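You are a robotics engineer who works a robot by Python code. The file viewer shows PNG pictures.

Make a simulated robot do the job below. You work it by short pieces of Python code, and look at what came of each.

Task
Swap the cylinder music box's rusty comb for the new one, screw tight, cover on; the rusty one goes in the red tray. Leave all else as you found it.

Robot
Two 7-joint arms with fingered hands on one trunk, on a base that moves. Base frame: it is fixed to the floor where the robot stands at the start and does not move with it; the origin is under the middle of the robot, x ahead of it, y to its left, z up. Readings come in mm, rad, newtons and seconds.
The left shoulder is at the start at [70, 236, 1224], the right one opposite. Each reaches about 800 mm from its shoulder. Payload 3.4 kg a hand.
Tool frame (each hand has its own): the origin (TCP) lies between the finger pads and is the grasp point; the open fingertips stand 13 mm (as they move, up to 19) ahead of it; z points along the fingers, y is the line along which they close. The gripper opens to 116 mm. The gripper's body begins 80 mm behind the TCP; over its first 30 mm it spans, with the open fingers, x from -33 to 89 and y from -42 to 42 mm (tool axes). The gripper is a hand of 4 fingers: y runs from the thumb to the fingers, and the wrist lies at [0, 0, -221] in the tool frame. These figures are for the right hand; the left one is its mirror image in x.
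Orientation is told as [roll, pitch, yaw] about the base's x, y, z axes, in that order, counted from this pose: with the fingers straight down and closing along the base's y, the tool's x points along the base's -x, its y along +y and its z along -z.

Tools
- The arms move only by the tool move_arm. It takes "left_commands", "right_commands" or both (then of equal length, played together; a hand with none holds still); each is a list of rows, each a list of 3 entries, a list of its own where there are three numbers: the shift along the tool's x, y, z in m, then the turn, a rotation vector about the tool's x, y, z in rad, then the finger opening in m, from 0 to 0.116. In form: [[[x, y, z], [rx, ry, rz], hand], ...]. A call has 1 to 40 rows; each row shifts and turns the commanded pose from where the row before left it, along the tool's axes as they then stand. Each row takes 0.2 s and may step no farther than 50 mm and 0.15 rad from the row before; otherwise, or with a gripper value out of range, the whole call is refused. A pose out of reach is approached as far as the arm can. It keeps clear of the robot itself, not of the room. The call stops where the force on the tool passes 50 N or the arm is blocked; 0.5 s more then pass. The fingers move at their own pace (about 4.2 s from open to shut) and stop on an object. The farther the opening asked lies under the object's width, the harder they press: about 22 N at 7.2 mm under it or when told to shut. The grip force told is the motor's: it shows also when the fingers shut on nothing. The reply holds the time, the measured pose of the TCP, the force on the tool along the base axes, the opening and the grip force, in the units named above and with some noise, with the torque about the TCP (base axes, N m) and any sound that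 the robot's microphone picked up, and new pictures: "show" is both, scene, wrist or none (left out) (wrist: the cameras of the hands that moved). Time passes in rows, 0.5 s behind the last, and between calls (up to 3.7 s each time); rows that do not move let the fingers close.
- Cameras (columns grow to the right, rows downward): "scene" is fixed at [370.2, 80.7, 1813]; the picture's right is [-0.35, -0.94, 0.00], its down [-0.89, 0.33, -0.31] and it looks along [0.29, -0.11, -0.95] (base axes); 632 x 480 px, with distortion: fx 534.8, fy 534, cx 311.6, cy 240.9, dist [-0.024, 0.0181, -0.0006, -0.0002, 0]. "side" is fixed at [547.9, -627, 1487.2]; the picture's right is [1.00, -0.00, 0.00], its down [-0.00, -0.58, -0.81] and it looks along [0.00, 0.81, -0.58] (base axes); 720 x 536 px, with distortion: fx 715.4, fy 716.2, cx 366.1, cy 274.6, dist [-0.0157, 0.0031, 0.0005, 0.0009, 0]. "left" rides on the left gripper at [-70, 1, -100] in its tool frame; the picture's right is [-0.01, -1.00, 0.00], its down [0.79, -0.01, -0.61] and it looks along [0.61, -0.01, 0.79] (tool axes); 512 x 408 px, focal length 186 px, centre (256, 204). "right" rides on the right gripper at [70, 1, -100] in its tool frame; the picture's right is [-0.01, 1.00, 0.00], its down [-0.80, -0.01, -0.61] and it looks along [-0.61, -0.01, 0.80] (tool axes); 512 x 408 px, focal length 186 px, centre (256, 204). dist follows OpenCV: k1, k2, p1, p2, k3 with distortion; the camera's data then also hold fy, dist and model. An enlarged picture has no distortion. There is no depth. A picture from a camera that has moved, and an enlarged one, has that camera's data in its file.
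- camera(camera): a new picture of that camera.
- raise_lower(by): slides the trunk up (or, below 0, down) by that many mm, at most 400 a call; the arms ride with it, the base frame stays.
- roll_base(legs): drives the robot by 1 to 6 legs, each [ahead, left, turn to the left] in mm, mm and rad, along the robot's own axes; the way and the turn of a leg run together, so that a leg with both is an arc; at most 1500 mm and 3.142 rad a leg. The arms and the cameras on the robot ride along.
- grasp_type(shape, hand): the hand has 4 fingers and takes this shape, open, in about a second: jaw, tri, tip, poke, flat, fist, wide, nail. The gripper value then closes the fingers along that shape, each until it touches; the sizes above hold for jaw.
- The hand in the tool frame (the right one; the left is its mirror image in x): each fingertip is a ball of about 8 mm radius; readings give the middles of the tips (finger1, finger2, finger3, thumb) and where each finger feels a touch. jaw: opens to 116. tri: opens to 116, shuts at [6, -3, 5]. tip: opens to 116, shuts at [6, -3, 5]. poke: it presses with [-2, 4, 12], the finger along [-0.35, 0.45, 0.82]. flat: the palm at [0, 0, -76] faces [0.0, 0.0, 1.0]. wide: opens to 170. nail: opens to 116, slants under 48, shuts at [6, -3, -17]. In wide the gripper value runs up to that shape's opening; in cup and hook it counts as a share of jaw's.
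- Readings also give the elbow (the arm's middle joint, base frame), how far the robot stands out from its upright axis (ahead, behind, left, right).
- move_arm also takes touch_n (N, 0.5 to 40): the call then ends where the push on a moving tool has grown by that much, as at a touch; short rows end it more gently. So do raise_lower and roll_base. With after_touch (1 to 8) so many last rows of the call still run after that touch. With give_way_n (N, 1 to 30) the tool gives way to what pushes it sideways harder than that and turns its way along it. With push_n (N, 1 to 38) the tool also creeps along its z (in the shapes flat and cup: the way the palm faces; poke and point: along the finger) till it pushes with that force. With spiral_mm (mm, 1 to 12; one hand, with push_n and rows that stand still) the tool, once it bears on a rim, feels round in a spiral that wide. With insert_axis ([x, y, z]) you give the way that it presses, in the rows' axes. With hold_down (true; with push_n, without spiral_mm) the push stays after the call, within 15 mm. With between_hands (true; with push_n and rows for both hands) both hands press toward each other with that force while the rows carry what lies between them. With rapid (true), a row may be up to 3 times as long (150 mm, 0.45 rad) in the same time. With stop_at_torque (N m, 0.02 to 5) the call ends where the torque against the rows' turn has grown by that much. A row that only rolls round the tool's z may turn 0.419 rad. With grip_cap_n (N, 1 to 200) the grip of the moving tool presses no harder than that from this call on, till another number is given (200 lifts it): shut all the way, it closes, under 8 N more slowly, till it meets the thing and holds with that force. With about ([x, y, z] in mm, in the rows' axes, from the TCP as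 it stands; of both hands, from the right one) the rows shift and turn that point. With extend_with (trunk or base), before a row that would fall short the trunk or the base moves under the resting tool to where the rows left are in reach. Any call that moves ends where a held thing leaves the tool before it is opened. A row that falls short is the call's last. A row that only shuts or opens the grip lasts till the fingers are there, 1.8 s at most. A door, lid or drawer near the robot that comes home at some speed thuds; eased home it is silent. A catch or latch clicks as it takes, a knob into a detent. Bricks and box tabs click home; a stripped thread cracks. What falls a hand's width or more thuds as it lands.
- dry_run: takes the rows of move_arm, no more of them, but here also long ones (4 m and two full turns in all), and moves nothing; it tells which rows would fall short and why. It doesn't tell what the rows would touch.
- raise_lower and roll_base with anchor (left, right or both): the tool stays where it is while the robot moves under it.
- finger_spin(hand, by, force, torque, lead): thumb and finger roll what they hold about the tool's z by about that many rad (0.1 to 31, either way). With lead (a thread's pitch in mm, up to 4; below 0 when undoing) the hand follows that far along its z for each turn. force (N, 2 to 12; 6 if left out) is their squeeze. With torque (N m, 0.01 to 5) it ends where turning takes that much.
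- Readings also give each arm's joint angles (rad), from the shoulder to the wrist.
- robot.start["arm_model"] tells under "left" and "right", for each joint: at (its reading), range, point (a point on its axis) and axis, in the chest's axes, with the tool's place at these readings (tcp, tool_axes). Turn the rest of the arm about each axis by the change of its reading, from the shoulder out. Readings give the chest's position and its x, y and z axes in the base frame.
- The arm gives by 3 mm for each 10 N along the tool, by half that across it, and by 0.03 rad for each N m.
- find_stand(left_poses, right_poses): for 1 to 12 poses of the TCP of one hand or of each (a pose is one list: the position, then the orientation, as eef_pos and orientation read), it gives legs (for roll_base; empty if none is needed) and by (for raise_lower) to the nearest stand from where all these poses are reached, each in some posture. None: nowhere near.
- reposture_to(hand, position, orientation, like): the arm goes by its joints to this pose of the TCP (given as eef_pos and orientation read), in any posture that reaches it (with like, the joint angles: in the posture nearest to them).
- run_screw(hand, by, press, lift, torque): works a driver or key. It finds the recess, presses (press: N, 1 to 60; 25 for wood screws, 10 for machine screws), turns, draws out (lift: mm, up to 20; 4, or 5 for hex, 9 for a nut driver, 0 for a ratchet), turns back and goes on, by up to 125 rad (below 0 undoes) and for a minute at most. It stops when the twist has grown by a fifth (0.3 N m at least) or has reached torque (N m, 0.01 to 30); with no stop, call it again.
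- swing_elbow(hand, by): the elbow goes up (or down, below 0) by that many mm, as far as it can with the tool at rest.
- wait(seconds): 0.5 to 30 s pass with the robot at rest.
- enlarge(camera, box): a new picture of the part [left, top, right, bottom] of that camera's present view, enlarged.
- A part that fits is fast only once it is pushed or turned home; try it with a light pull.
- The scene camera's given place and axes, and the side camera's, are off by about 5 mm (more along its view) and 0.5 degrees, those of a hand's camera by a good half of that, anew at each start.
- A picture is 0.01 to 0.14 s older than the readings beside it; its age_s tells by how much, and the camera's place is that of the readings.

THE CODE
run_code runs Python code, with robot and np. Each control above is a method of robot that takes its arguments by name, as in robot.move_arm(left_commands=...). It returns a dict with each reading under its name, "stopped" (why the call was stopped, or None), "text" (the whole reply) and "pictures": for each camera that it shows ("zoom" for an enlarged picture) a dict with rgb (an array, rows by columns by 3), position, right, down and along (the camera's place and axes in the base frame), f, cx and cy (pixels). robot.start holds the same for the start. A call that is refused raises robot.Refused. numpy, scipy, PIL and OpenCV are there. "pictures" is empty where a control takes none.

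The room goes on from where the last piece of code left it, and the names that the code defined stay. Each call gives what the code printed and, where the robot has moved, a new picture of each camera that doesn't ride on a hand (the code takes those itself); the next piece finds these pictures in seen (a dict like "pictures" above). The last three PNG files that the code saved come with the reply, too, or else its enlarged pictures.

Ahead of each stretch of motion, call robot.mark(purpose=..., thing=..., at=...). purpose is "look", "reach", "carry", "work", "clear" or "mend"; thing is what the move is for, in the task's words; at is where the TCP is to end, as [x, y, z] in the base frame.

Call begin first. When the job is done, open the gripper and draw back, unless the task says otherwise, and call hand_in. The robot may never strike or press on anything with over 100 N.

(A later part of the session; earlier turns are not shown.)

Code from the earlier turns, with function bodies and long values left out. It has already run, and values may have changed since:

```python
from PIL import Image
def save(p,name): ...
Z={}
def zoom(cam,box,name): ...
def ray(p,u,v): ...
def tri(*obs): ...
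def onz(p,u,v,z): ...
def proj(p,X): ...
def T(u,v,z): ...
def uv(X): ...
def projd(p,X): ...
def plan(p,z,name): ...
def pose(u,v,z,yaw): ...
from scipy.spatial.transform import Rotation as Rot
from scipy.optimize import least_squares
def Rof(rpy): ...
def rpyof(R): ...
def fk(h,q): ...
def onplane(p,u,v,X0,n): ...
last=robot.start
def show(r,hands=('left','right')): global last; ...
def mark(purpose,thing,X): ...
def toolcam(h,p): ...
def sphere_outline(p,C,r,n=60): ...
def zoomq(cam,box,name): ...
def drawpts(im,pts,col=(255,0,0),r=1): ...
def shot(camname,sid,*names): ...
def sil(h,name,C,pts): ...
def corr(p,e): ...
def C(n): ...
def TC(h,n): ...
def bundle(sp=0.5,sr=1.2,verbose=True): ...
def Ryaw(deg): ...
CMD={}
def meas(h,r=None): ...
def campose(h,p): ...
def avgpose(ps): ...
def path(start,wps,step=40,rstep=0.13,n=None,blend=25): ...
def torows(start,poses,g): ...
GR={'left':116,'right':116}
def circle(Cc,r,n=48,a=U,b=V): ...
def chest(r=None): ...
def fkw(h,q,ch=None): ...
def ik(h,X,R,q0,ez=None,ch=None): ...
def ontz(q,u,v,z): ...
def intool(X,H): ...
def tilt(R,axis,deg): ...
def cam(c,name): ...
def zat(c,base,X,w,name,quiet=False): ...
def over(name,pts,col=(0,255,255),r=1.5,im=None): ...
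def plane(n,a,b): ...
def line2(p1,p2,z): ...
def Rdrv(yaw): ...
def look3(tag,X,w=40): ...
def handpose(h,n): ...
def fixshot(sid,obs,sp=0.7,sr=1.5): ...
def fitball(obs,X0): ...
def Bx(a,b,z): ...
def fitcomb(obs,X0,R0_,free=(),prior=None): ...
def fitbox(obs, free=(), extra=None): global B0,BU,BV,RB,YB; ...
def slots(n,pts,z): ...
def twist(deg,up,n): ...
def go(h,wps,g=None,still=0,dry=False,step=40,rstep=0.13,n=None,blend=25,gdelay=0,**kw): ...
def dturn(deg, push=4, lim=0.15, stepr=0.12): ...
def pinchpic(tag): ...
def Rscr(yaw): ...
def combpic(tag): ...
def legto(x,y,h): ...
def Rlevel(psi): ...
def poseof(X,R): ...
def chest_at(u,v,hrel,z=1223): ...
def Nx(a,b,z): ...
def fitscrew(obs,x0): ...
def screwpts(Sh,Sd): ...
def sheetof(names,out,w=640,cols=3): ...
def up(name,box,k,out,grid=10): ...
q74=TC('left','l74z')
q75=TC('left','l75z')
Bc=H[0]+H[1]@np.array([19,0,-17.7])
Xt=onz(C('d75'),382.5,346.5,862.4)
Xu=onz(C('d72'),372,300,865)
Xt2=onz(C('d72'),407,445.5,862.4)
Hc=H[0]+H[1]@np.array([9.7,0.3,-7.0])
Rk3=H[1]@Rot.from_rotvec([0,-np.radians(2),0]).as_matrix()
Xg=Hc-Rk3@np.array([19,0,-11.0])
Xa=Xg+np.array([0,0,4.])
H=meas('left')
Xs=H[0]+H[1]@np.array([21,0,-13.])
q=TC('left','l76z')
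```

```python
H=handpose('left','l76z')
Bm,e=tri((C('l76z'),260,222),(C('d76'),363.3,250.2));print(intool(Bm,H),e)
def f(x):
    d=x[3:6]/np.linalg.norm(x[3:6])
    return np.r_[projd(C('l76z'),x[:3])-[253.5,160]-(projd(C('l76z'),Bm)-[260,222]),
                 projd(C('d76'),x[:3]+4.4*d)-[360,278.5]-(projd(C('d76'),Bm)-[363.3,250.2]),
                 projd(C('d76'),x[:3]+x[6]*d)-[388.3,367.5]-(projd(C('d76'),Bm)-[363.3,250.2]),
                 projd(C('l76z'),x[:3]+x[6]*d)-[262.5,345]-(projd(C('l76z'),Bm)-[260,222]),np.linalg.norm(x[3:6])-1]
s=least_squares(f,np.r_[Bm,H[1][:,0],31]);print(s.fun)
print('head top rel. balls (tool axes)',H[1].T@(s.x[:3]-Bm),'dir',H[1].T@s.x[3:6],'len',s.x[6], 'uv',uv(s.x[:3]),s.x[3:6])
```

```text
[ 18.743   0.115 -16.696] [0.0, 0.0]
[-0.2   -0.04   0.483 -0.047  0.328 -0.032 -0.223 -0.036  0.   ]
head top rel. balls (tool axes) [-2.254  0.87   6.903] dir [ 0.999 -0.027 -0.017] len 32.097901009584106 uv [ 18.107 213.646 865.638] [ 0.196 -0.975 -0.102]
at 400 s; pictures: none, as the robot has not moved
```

```python
rows=[[[0.0002,0.0004,0.0012],[0,0,0],0.014]]*2+[[[0,0,0],[0,0,0],0.014]]*5
r=robot.move_arm(left_commands=rows,push_n=3);show(r,['left']);print(r['left_fingertips'])
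def peek(tag,pt=(21,0,-13.),w=86,wd=120):
    cam('left','l'+tag);H=meas('left');Xs=H[0]+H[1]@np.array(pt)
    zoom('left',[208,203,294,272],'l'+tag+'z');shot('left','l'+tag,'l'+tag+'z')
    zat('side','D0',Xs,wd,'d'+tag)
peek('77')
```

```text
t 402.0 stopped None
left uvz [ 19.95  231.029 853.6  ] {'eef_pos': [576.7, 129.9, 853.6], 'orientation': [0.002, -0.118, 1.742], 'ft_force': [-0.1, 0.6, 3.3], 'torque': [-0.09, -0.03, 0.01], 'gripper_width': 14.4, 'grasp_force': 0.0, 'joint angles': [1.3, 0.52, -1.705, 1.686, -1.922, 1.424, 0.855], 'elbow': [330.7, 264.2, 1153.3]}
{'left_mean force': [0.04, 0.5, 3.48], 'left_touch': [None, [22.8, 11.9, -8.4], [23.4, -12.2, -8.9], None], 'right_mean force': [0.29, 0.05, -3.2], 'right_touch': [[17.6, 22.1, 5.0], [-17.6, 18.9, 3.6], [-15.1, -21.9, 3.5], [19.4, -20.2, 3.8]], "left joints allow a turn about the tool's z of": [3.84, -2.618]}
[[-18.9, 15.3, -16.8], [18.4, 15.1, -18.4], [18.8, -14.3, -18.1], [-19.2, -15.2, -16.9]]
at 402 s; pictures: scene, side, l77.png, l77z.png, d77.png
```

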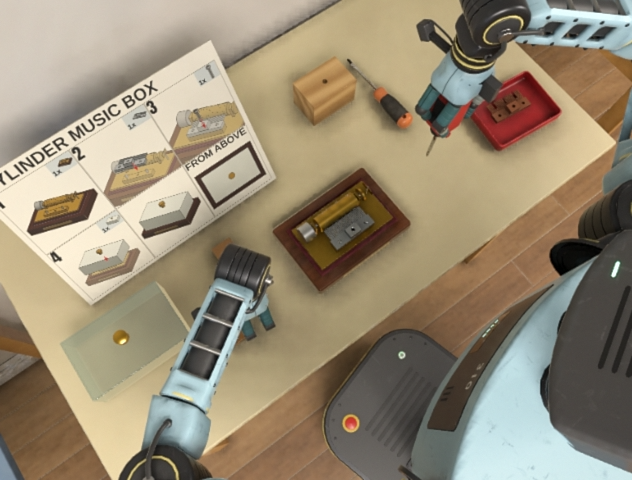

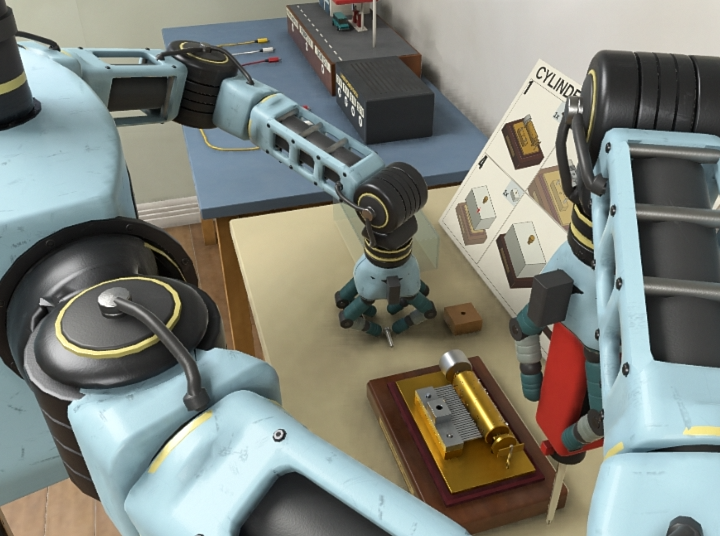

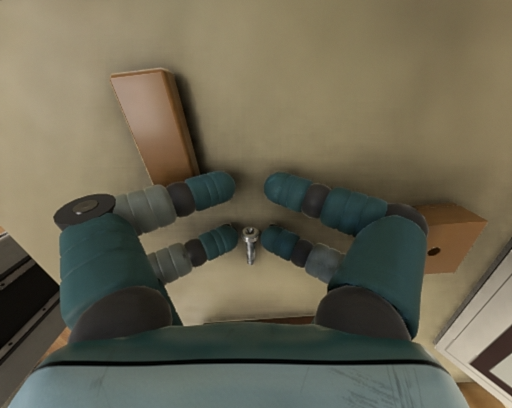

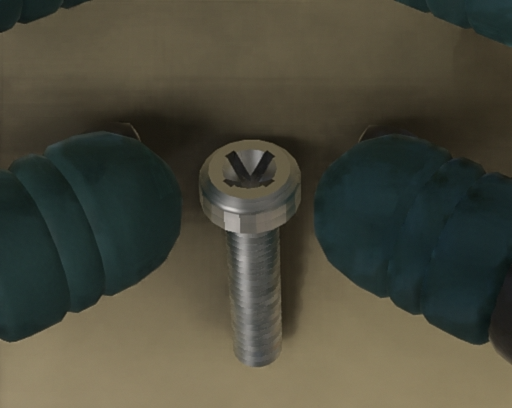

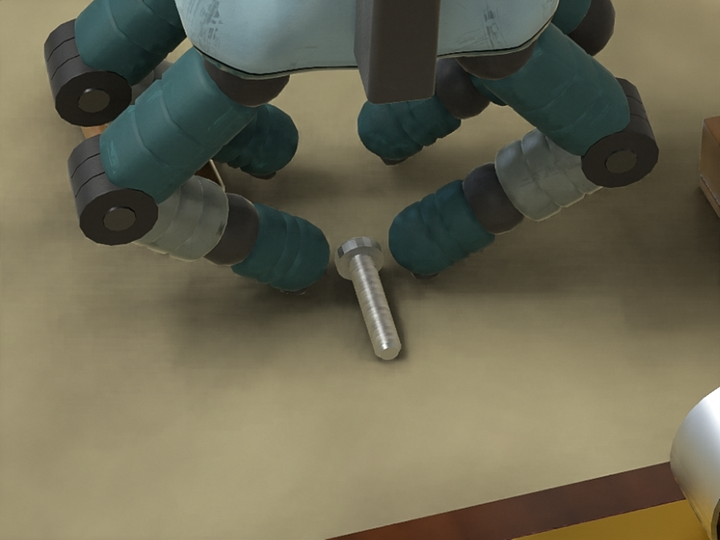

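```python
up('l77z',(80,110,420,375),3,'o1.png',10)
up('d77',(250,190,470,370),4,'o2.png',10)
```

```text
at 402 s; pictures: o1.png, o2.png
```

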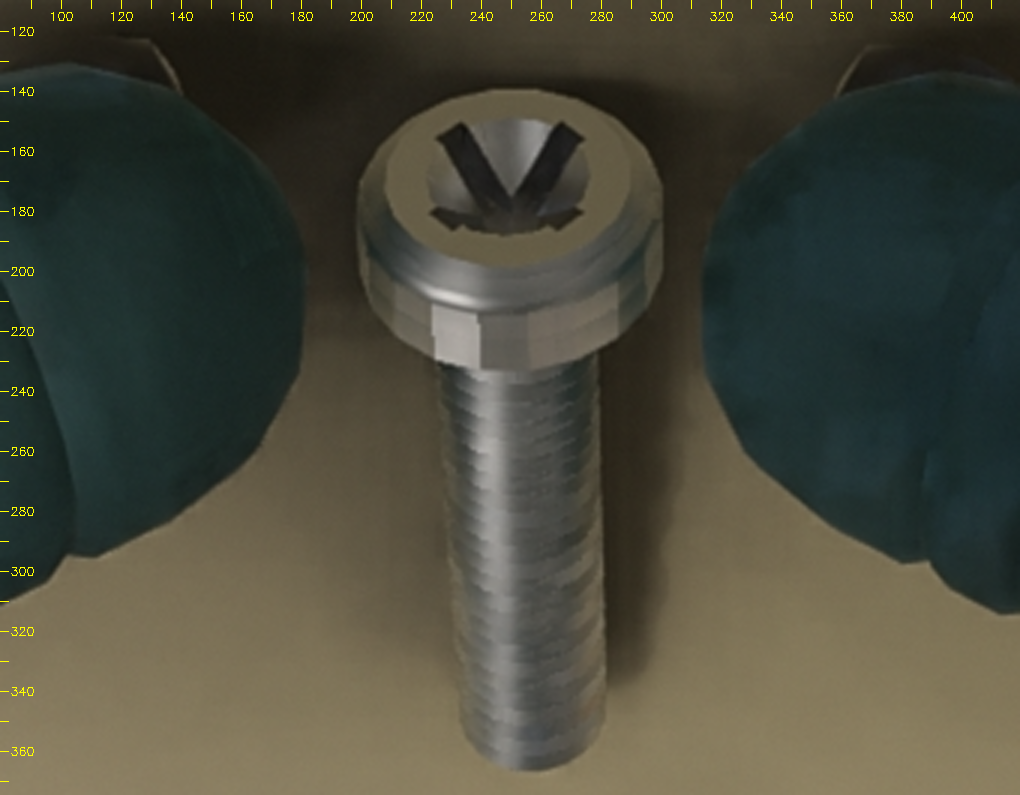

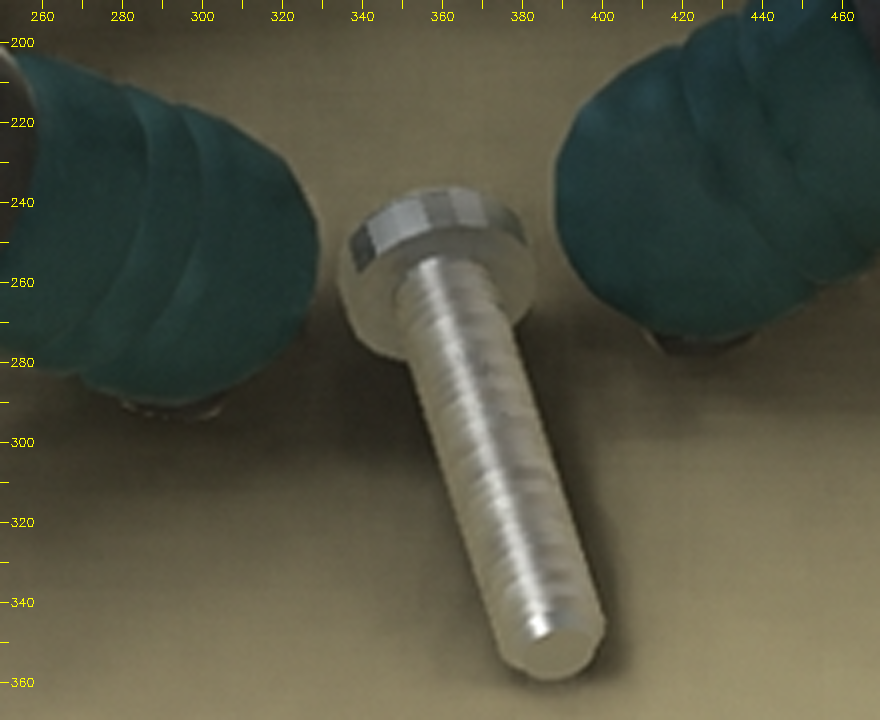

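```python
def relscrew(ln,dn,bl,bd,top_l,und_d,tip_d,tip_l):
    H=handpose('left',ln)
    Bm,e=tri((C(ln),*bl),(C(dn),*bd));print('balls',intool(Bm,H),e)
    ol=projd(C(ln),Bm)-bl;od=projd(C(dn),Bm)-bd
    def f(x):
        d=x[3:6]/np.linalg.norm(x[3:6])
        return np.r_[projd(C(ln),x[:3])-top_l-ol,projd(C(dn),x[:3]+4.4*d)-und_d-od,projd(C(dn),x[:3]+x[6]*d)-tip_d-od,projd(C(ln),x[:3]+x[6]*d)-tip_l-ol,np.linalg.norm(x[3:6])-1]
    s=least_squares(f,np.r_[Bm,H[1][:,0],31]);print(s.fun)
    print('head top rel. balls (tool axes)',H[1].T@(s.x[:3]-Bm),'dir',H[1].T@s.x[3:6],'len',s.x[6], 'uv',uv(s.x[:3]))
relscrew('l77z','d77',(248,214.5),(358.7,245),(248.7,168.5),(359.5,263.5),(388,352.5),(256,354.5))
```

```text
balls [ 18.549   0.079 -17.48 ] [0.1, 0.1]
[-0.167 -0.032  0.413 -0.045 -0.318  0.046  0.147  0.029 -0.   ]
head top rel. balls (tool axes) [-2.548  0.023  4.158] dir [ 1.    -0.025 -0.015] len 32.1385867811888 uv [ 18.229 214.479 864.965]
at 402 s; pictures: none, as the robot has not moved
```

```python
rows=[[[0,0,0],[0,0,0],0.0]]*5
r=robot.move_arm(left_commands=rows,push_n=3,grip_cap_n=5);GR['left']=0;show(r,['left']);print(r['left_fingertips'])
peek('78')
```

```text
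t 403.7 stopped None
left uvz [ 19.854 231.056 853.   ] {'eef_pos': [576.6, 129.9, 853.0], 'orientation': [0.002, -0.12, 1.742], 'ft_force': [-0.3, 0.9, 3.3], 'torque': [-0.1, 0.01, -0.01], 'gripper_width': 1.5, 'grasp_force': 4.5, 'joint angles': [1.3, 0.518, -1.705, 1.688, -1.922, 1.426, 0.859], 'elbow': [330.7, 264.2, 1153.3]}
{'left_mean force': [0.15, 0.06, 2.68], 'left_touch': [None, [19.0, 4.6, -15.9], [18.9, -4.4, -15.9], None], 'right_mean force': [-0.25, -0.39, -2.89], 'right_touch': [[18.3, 21.6, 4.4], [-18.2, 18.9, 4.5], [-14.8, -22.9, 4.2], [19.6, -20.6, 3.3]], "left joints allow a turn about the tool's z of": [3.84, -2.618]}
[[-19.5, 7.0, -18.7], [18.9, 10.8, -17.7], [18.7, -10.2, -18.1], [-19.2, -7.1, -18.5]]
at 404 s; pictures: scene, side, l78.png, l78z.png, d78.png
```

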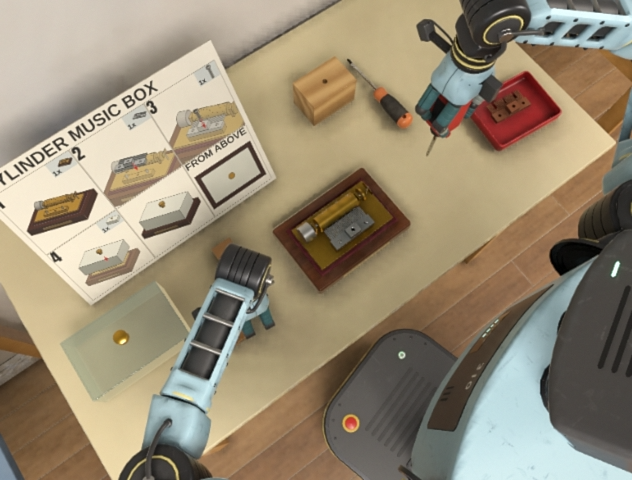

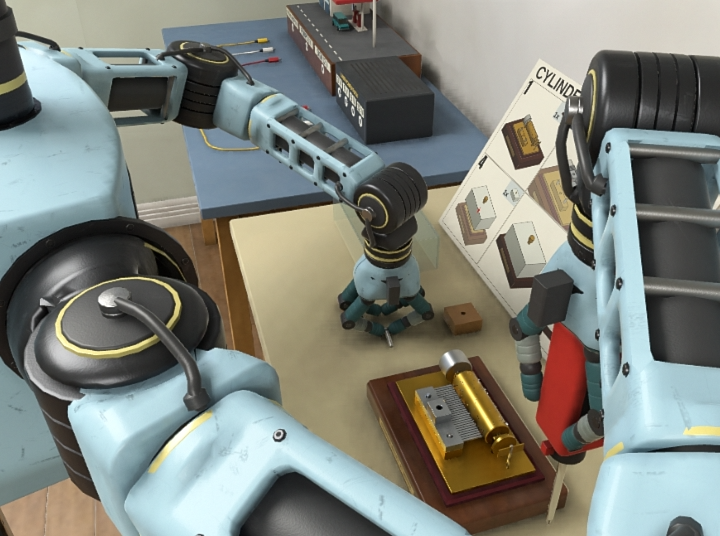

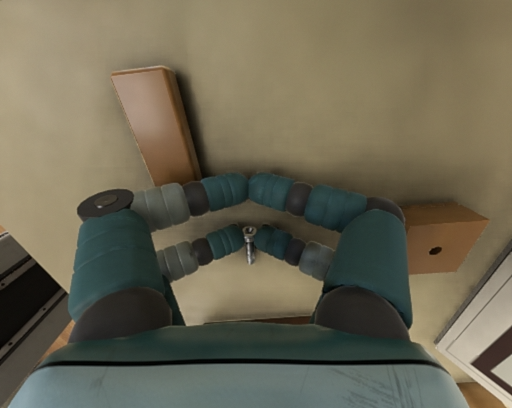

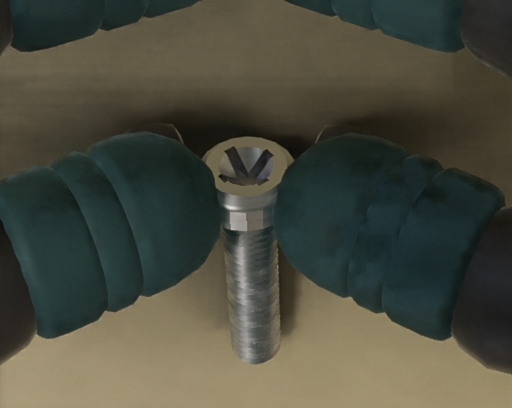

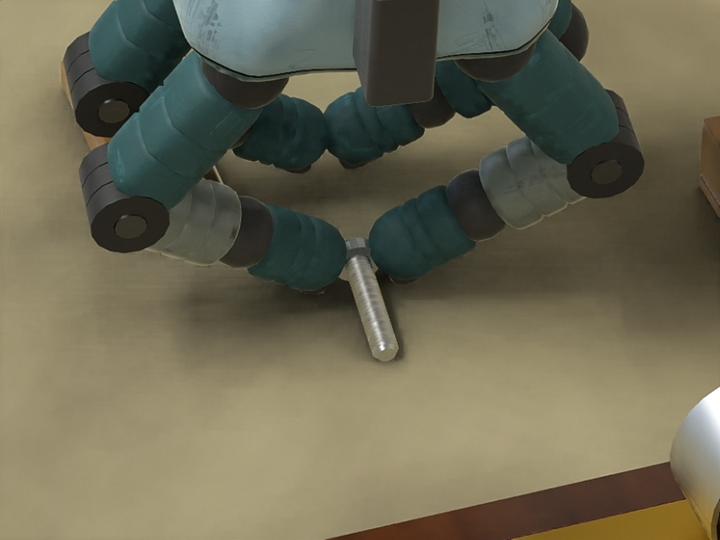

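```python
CMD['left']=meas('left')
H=CMD['left']
mark('carry','screw',H[0]+[0,0,9])
r=go('left',[(H[0]+np.array([0,0,9.]),H[1])],g=0,n=2,still=1)
peek('79')
```

```text
t 404.8 stopped None
left uvz [ 20.652 231.659 862.3  ] {'eef_pos': [577.2, 130.7, 862.3], 'orientation': [0.002, -0.12, 1.742], 'ft_force': [-0.6, 0.2, 1.3], 'torque': [0.02, -0.01, -0.02], 'gripper_width': 0.2, 'grasp_force': 3.1, 'joint angles': [1.314, 0.524, -1.696, 1.702, -1.911, 1.443, 0.86], 'elbow': [329.2, 266.1, 1160.0]}
{'right_touch': [[17.5, 22.3, 3.6], [-18.5, 19.2, 3.9], [-15.1, -22.0, 4.2], [18.2, -20.5, 3.0]], "left joints allow a turn about the tool's z of": [3.84, -2.618]}
rows 3 err uvz [0.798 0.602 0.3  ] rot [0. 0. 0.] tips [[-19.5, 7.0, -18.7], [18.1, 8.7, -19.4], [19.3, -6.9, -18.8], [-19.2, -7.1, -18.5]]
at 405 s; pictures: scene, side, l79.png, l79z.png, d79.png
```

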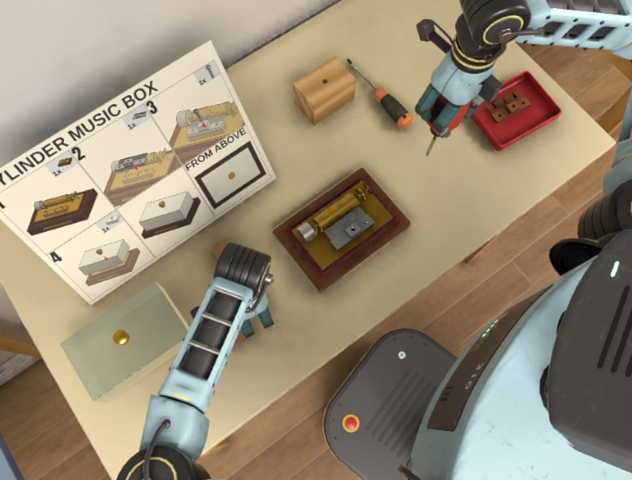

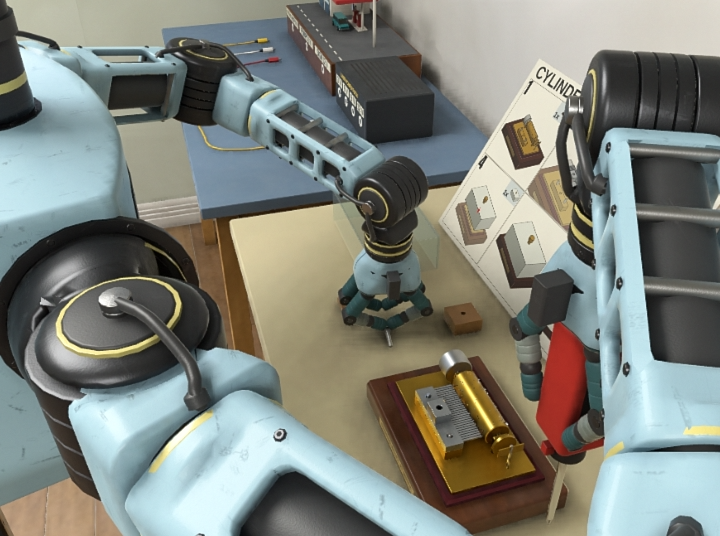

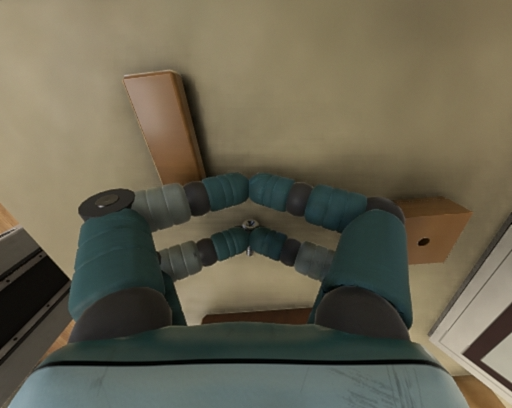

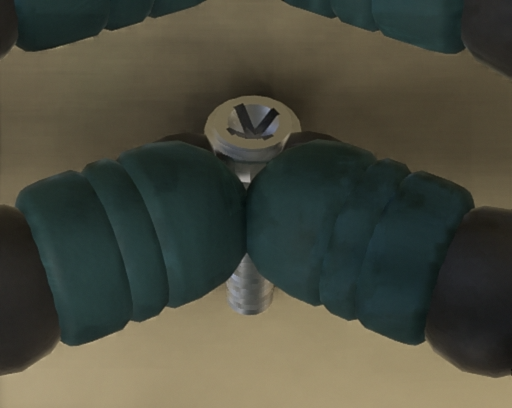

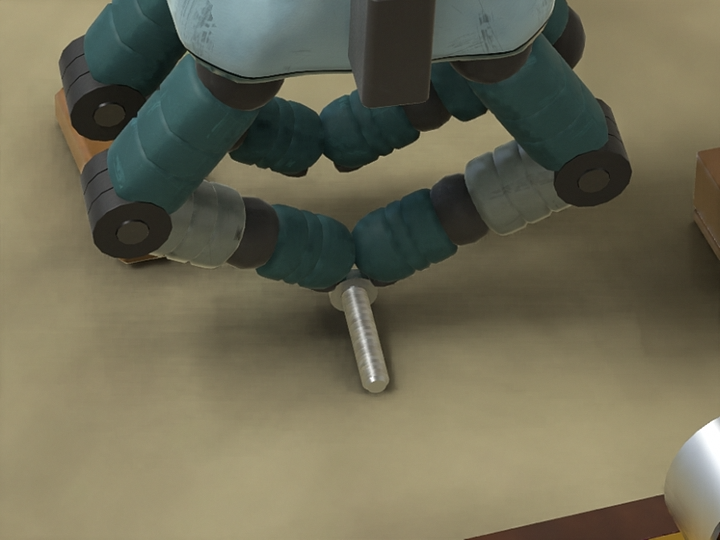

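```python
sheetof(['l50z','l51z','d51','l52','d52','d53'],'o1.png')
sheetof(['l23z','l24z','d24','l25z','l30z','d30'],'o2.png')
sheetof(['l32z','d31','d32','l35z','d35','l36z'],'o3.png')
```

```text
at 405 s; pictures: o1.png, o2.png, o3.png
```

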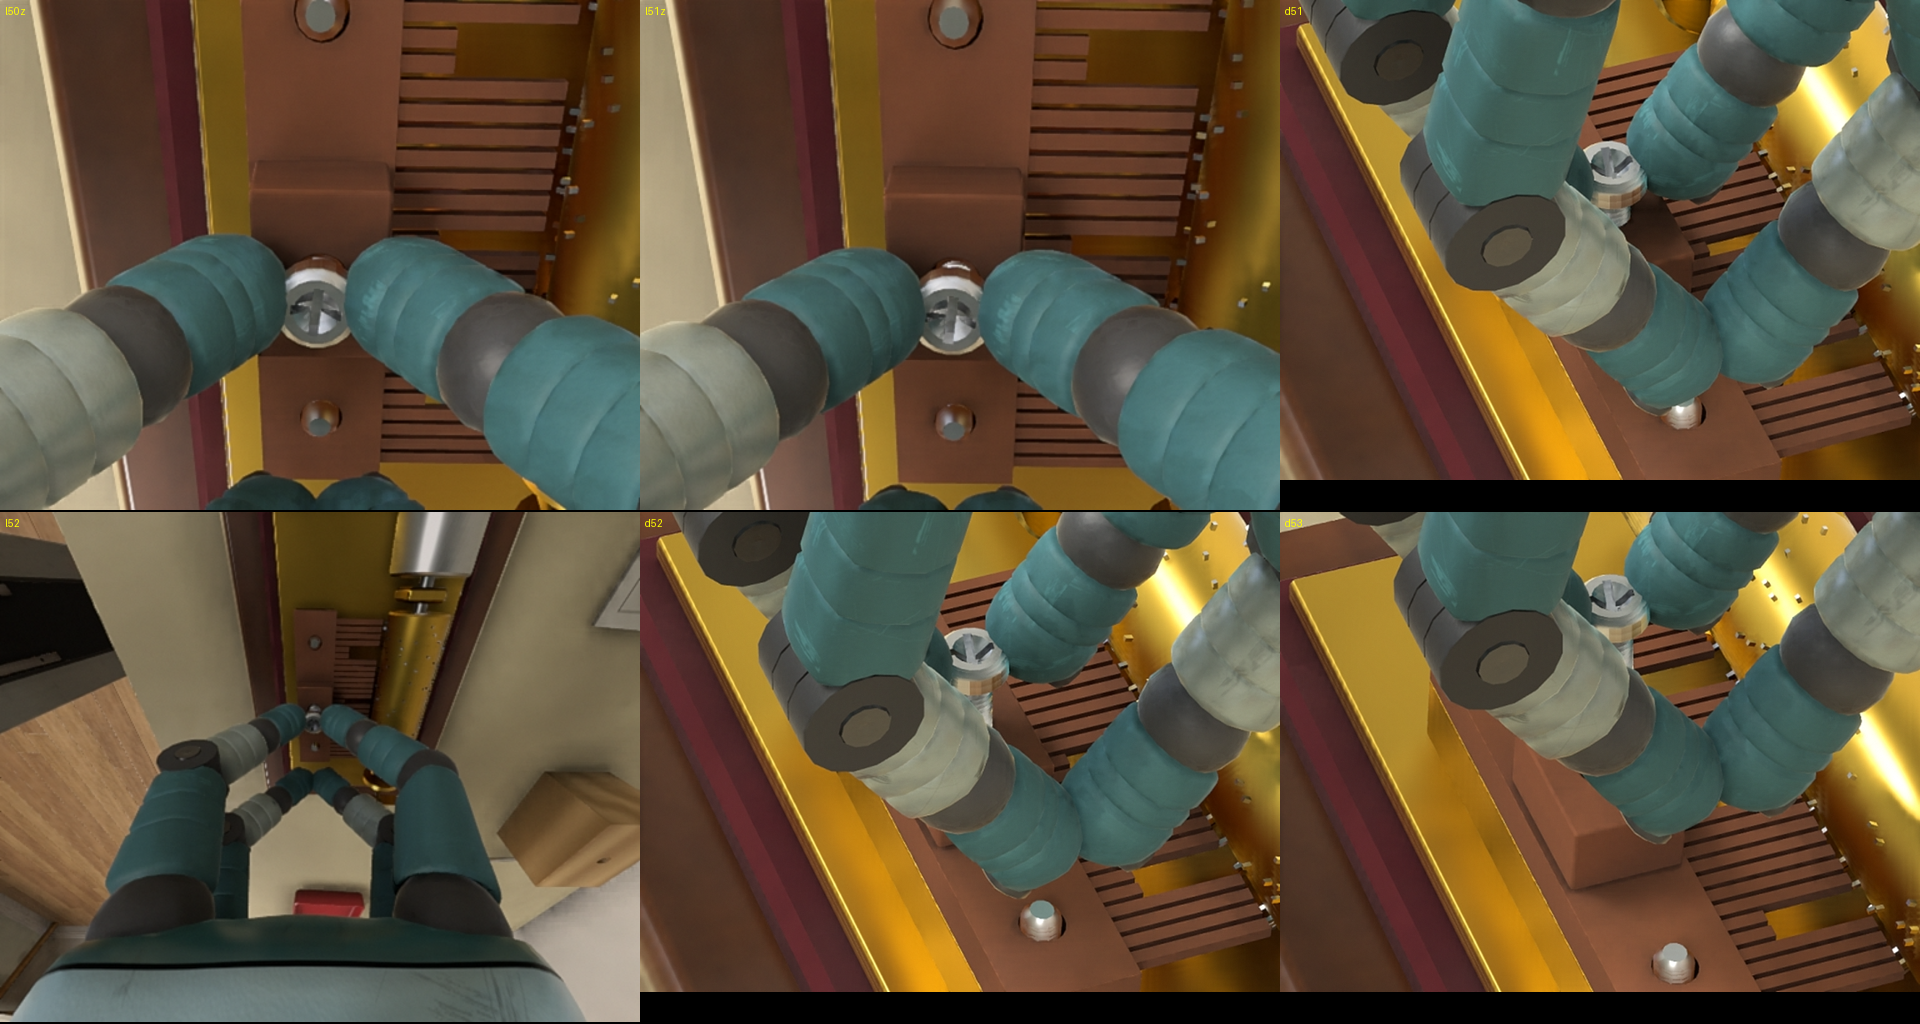

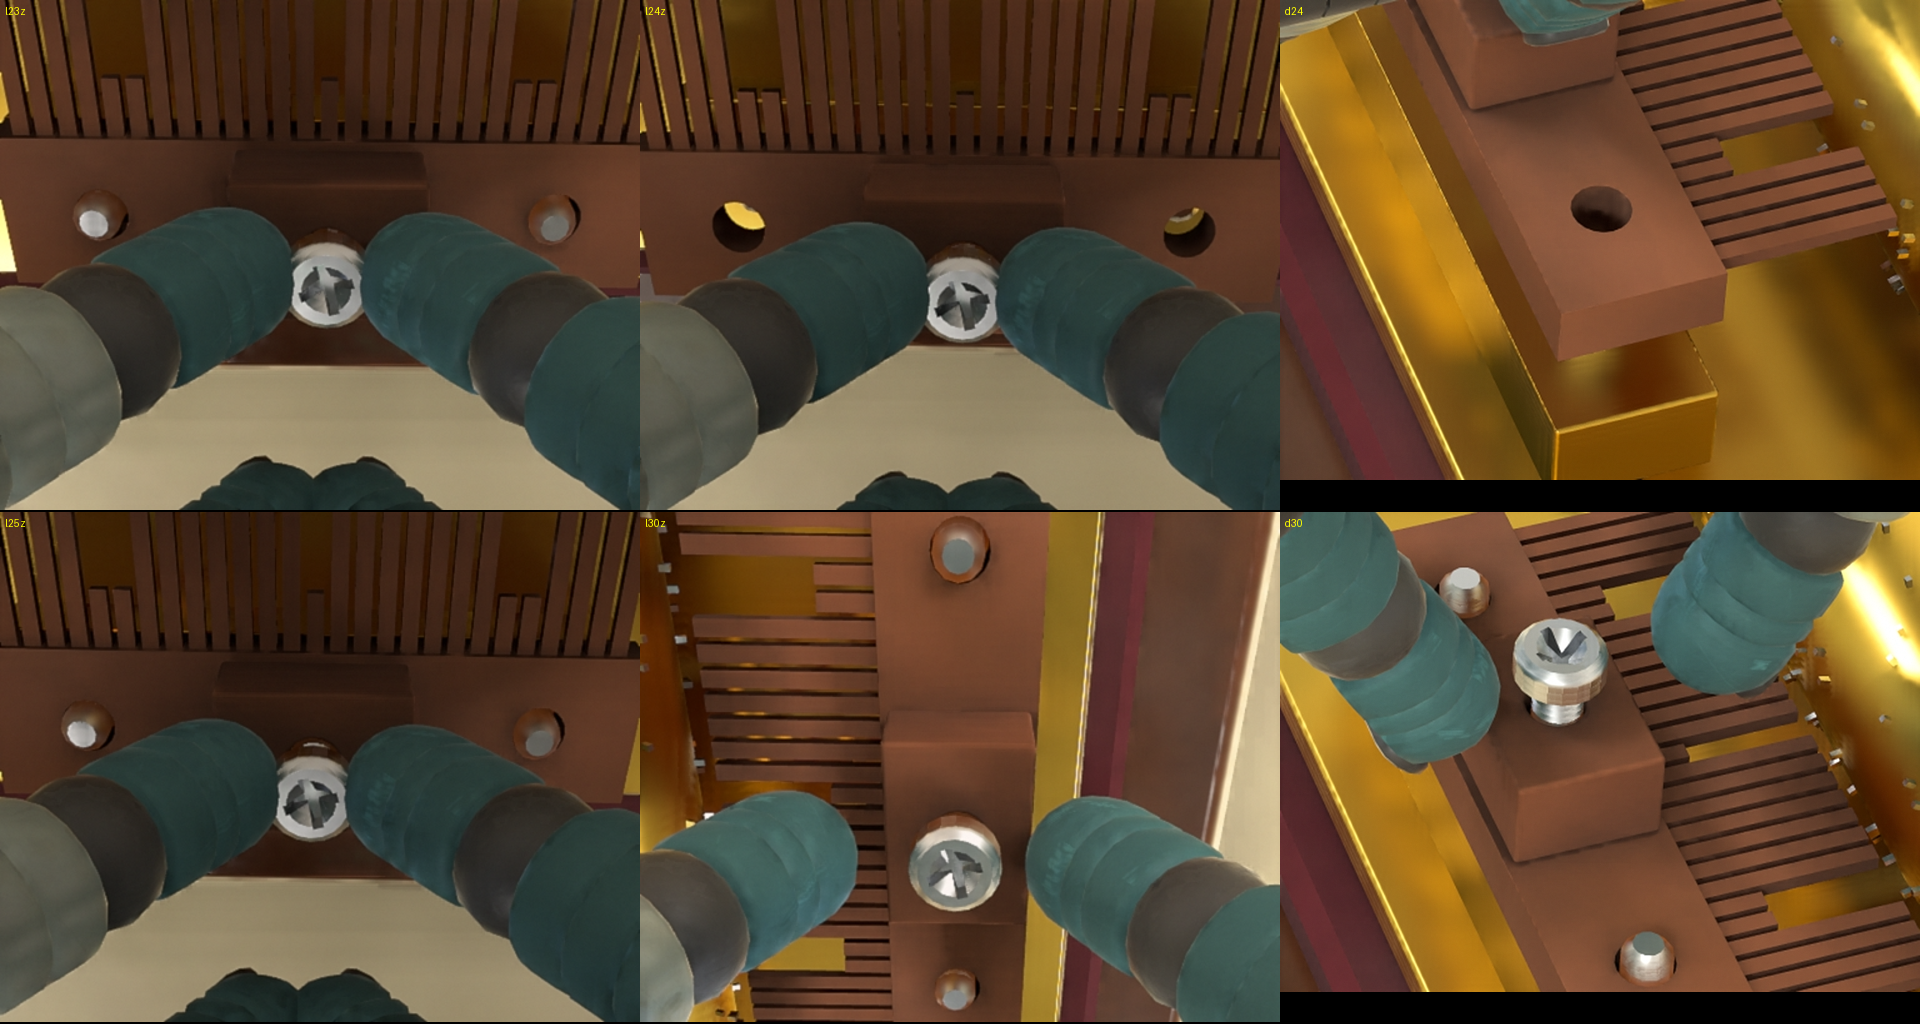

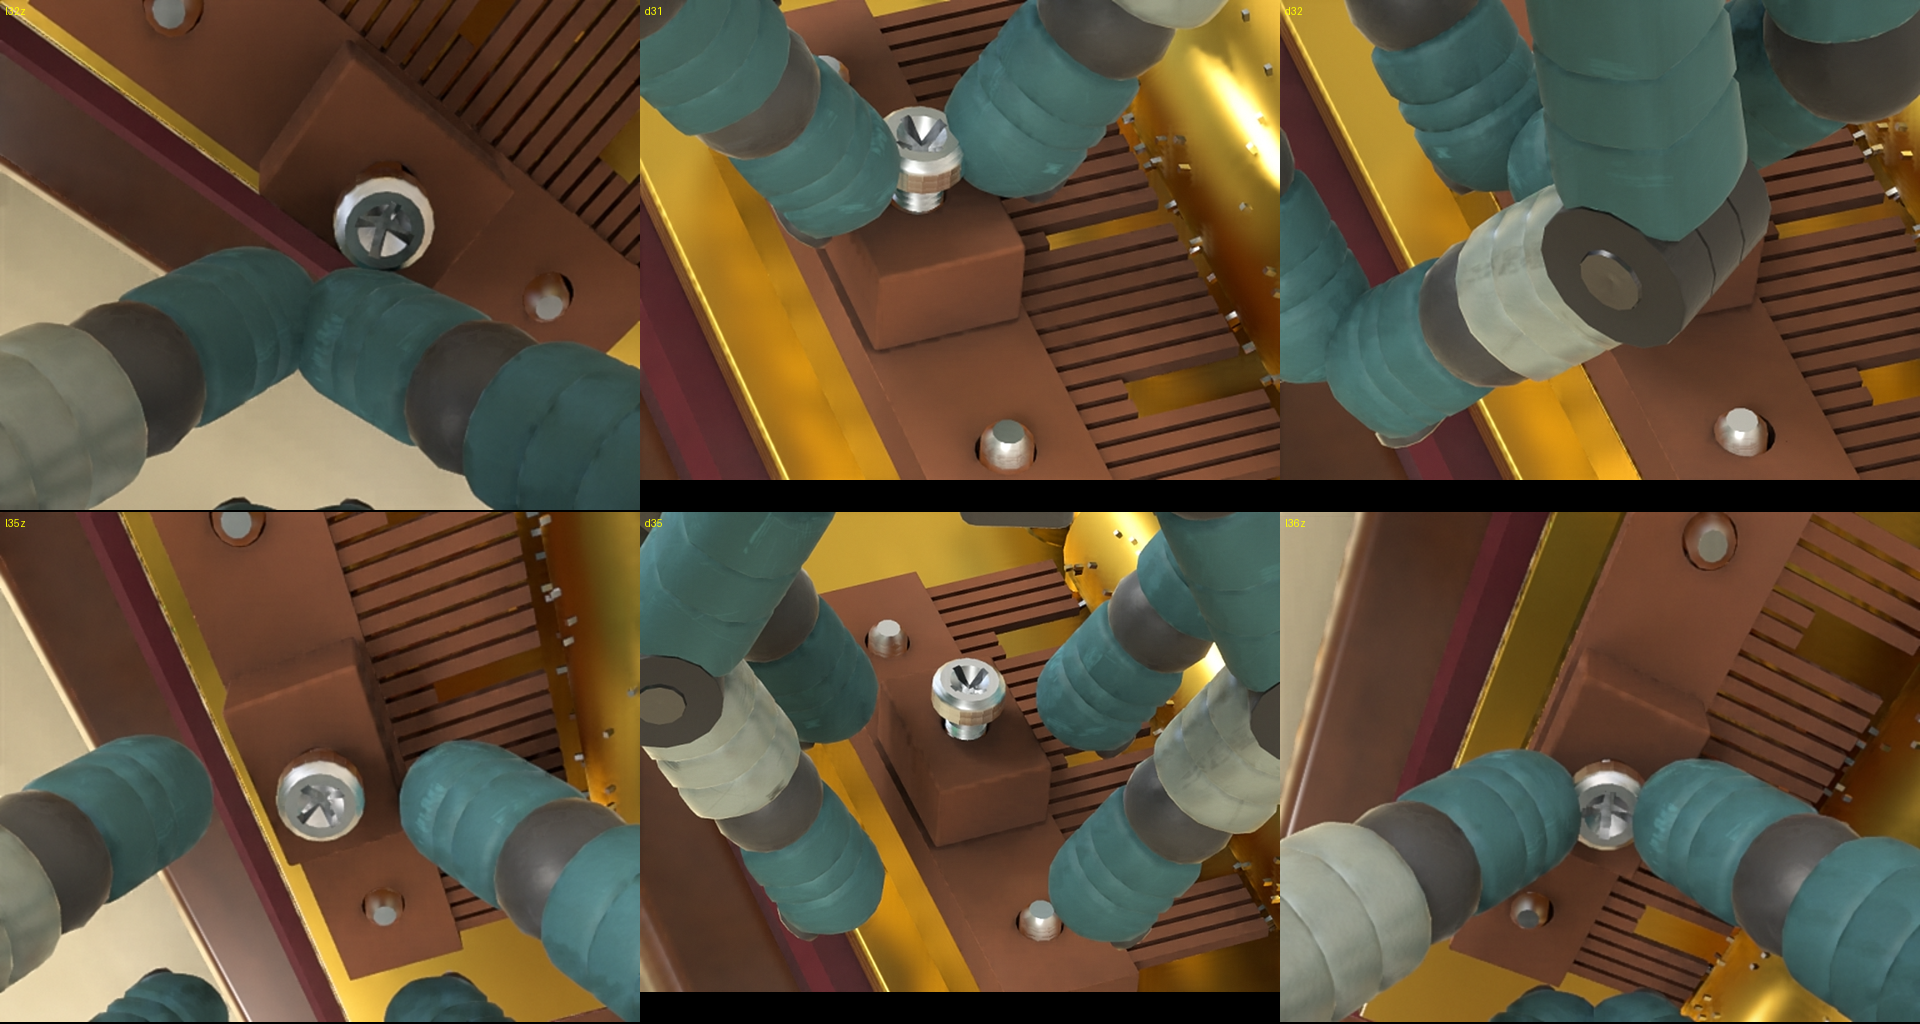

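```python
print({k:v for k,v in Z['l52'].items() if k!='rgb'})
ims=[]
for n in ('l50','l51','l52','l53'):
    im=up(n,(228,188,274,228),16,None,2);ims.append(im)
Image.fromarray(np.vstack([np.hstack(ims[:2]),np.hstack(ims[2:])])).save('o1.png')
ims=[]
for n,(x,y) in (('d51',(370,190)),('d52',(378,170)),('d53',(378,110))):
    ims.append(up(n,(x-70,y-90,x+140,y+90),3,None,10))
Image.fromarray(np.hstack(ims)).save('o2.png')
```

```text
{'position': array([ 611.1,  -48. , 1053.3]), 'right': array([ 0.952,  0.306, -0.002]), 'down': array([ 0.244, -0.757,  0.607]), 'along': array([ 0.184, -0.578, -0.795]), 'f': 185.7, 'cx': 256.0, 'cy': 204.0, 'age_s': 0.106}
at 405 s; pictures: o1.png, o2.png
```

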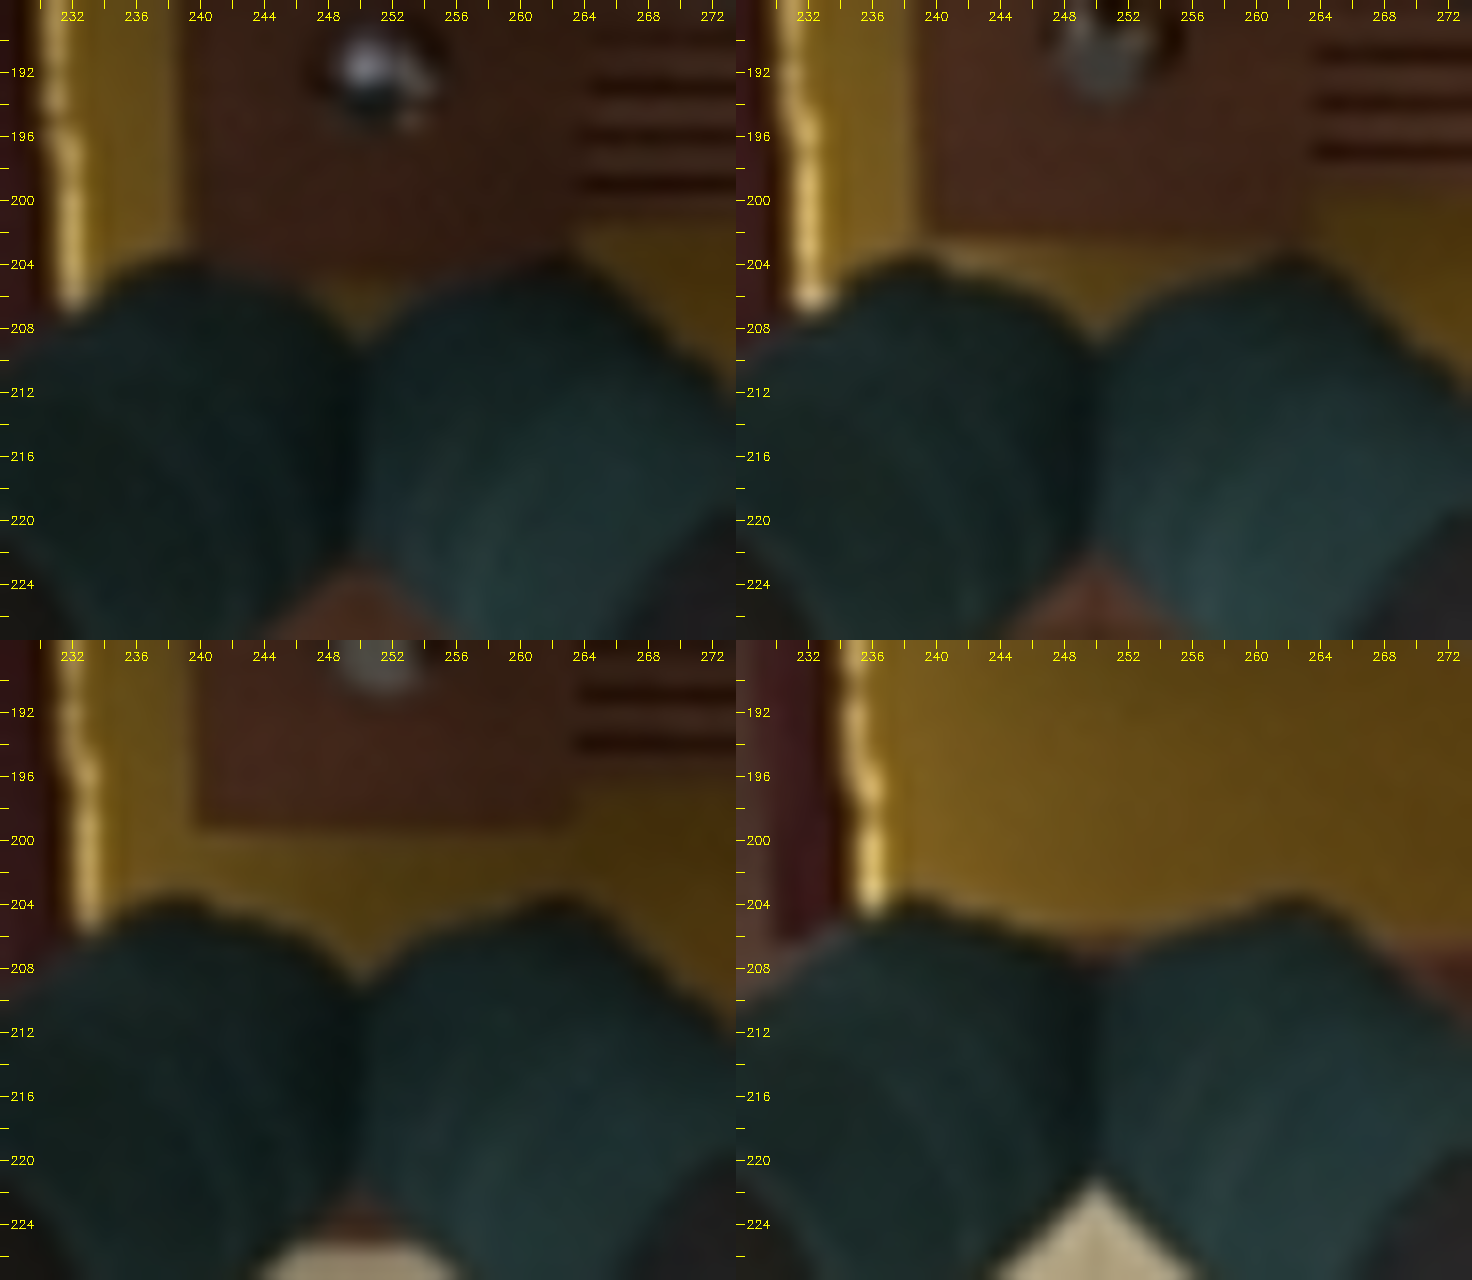

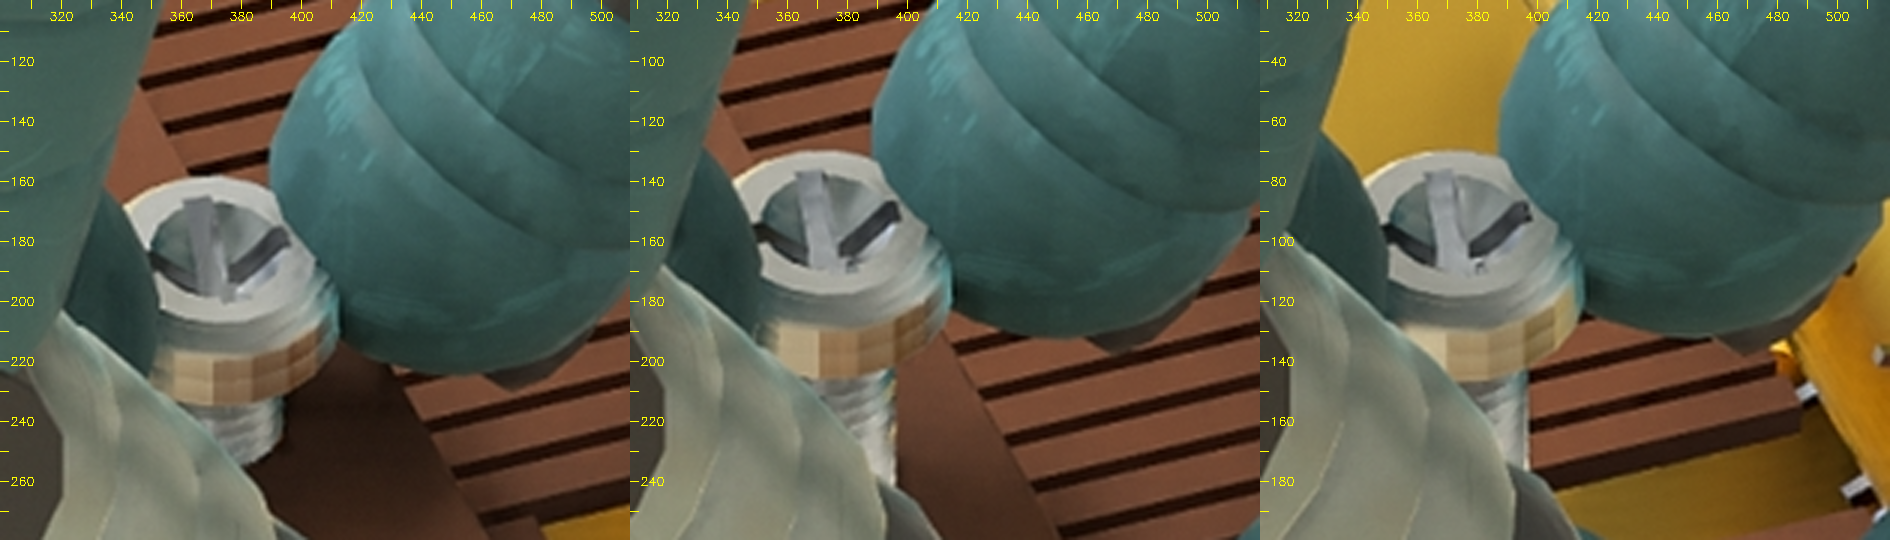

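```python
am=robot.start['arm_model']['left']
print([ (j['range']) for j in am['joints']] if 'joints' in am else am)
z=zat('scene','S0',T(-30,150,860),200,'s79')
im=over('s79',[T(u,v,859.5) for u in range(-140,61,20) for v in range(60,301,20)])
Image.fromarray(im).save('o1.png')
z=zat('side','D0',T(10,200,930),260,'d79w')
```

```text
{'at': [1.43955, 0.60615, -1.1322, 1.81951, -1.58947, 1.94814, -0.38519], 'range': [[-1.15192, 2.96706], [-0.40143, 2.56563], [-2.56563, 2.56563], [0.03491, 2.51327], [-2.86234, 2.86234], [-2.00713, 2.00713], [-3.00197, 3.00197]], 'point': [[67.0, 169.7, 0.2], [67.0, 236.6, 0.2], [133.8, 283.4, -8.5], [306.1, 371.1, -18.6], [366.5, 298.1, 17.0], [438.4, 120.3, 93.4], [438.5, 120.3, 38.4]], 'axis': [[0.0, -1.0, 0.0005], [0.1284, 0.0005, 0.9917], [-0.8151, -0.5696, 0.1058], [0.1237, -0.3495, -0.9287], [-0.348, 0.8612, -0.3705], [0.9268, 0.3755, 0.0023], [-0.003, 0.0012, 1.0]], 'slides': [False, False, False, False, False, False, False], 'tcp': [439.0, 120.1, -128.0], 'tool_axes': [[-1.0, 0.0003, -0.003], [0.0003, 1.0, -0.0012], [0.003, -0.0012, -1.0]]}
at 405 s; pictures: s79.png, o1.png, d79w.png
```

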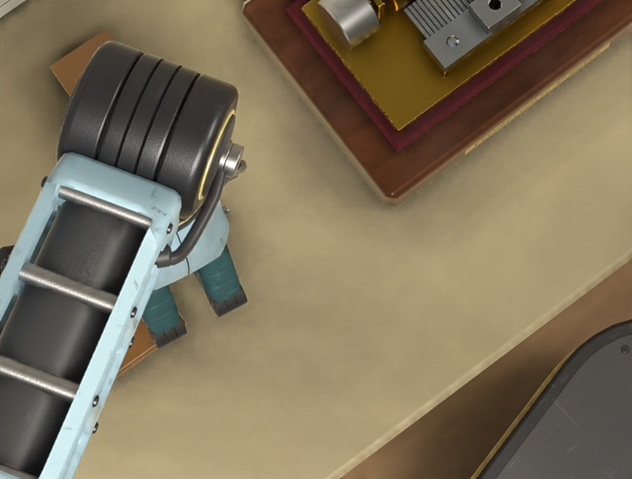

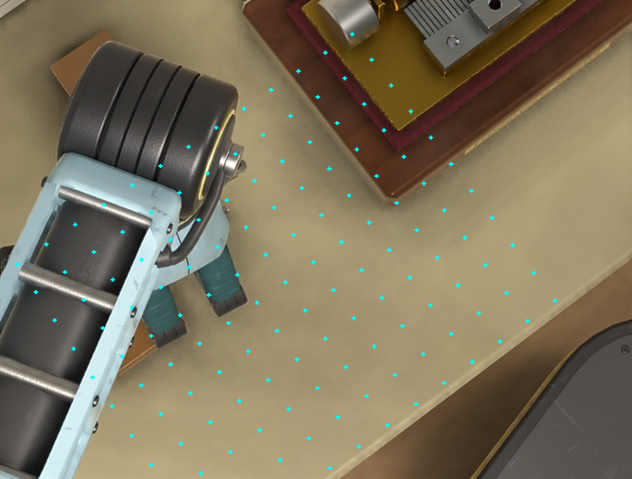

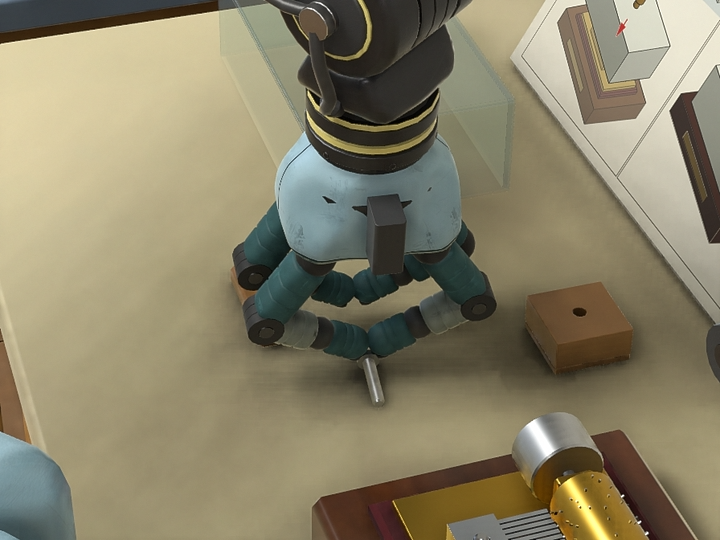

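```python
HR=meas('right');Xb=HR[0]+HR[1]@np.array([-45,0,-100.])
z=zat('scene','S0',Xb,110,'s79r');z=zat('side','D0',Xb,150,'d79r')
for n in ('s79r','d79r'):
    im=over(n,[HR[0]+HR[1]@np.array([x,0,z]) for x in (-30,-40,-50,-60,-70) for z in (-80,-90,-100,-110,-120)])
    Image.fromarray(im).save(n+'o.png')
print(uv(onz(C('s79'),480,372,859.5)),uv(onz(C('s79'),340,478,859.5)),uv(onz(C('s79'),625,262,859.5)))
print(uv(onz(C('d79w'),20,375,859.5)),uv(onz(C('d79w'),3,315,859.5)))
```

```text
[-147.51  119.7   859.5 ] [-148.19   218.468  859.5  ] [-146.68    13.147  859.5  ]
[-145.966  254.498  859.5  ] [-146.36   303.338  859.5  ]
at 405 s; pictures: d79r.png, s79ro.png, d79ro.png
```

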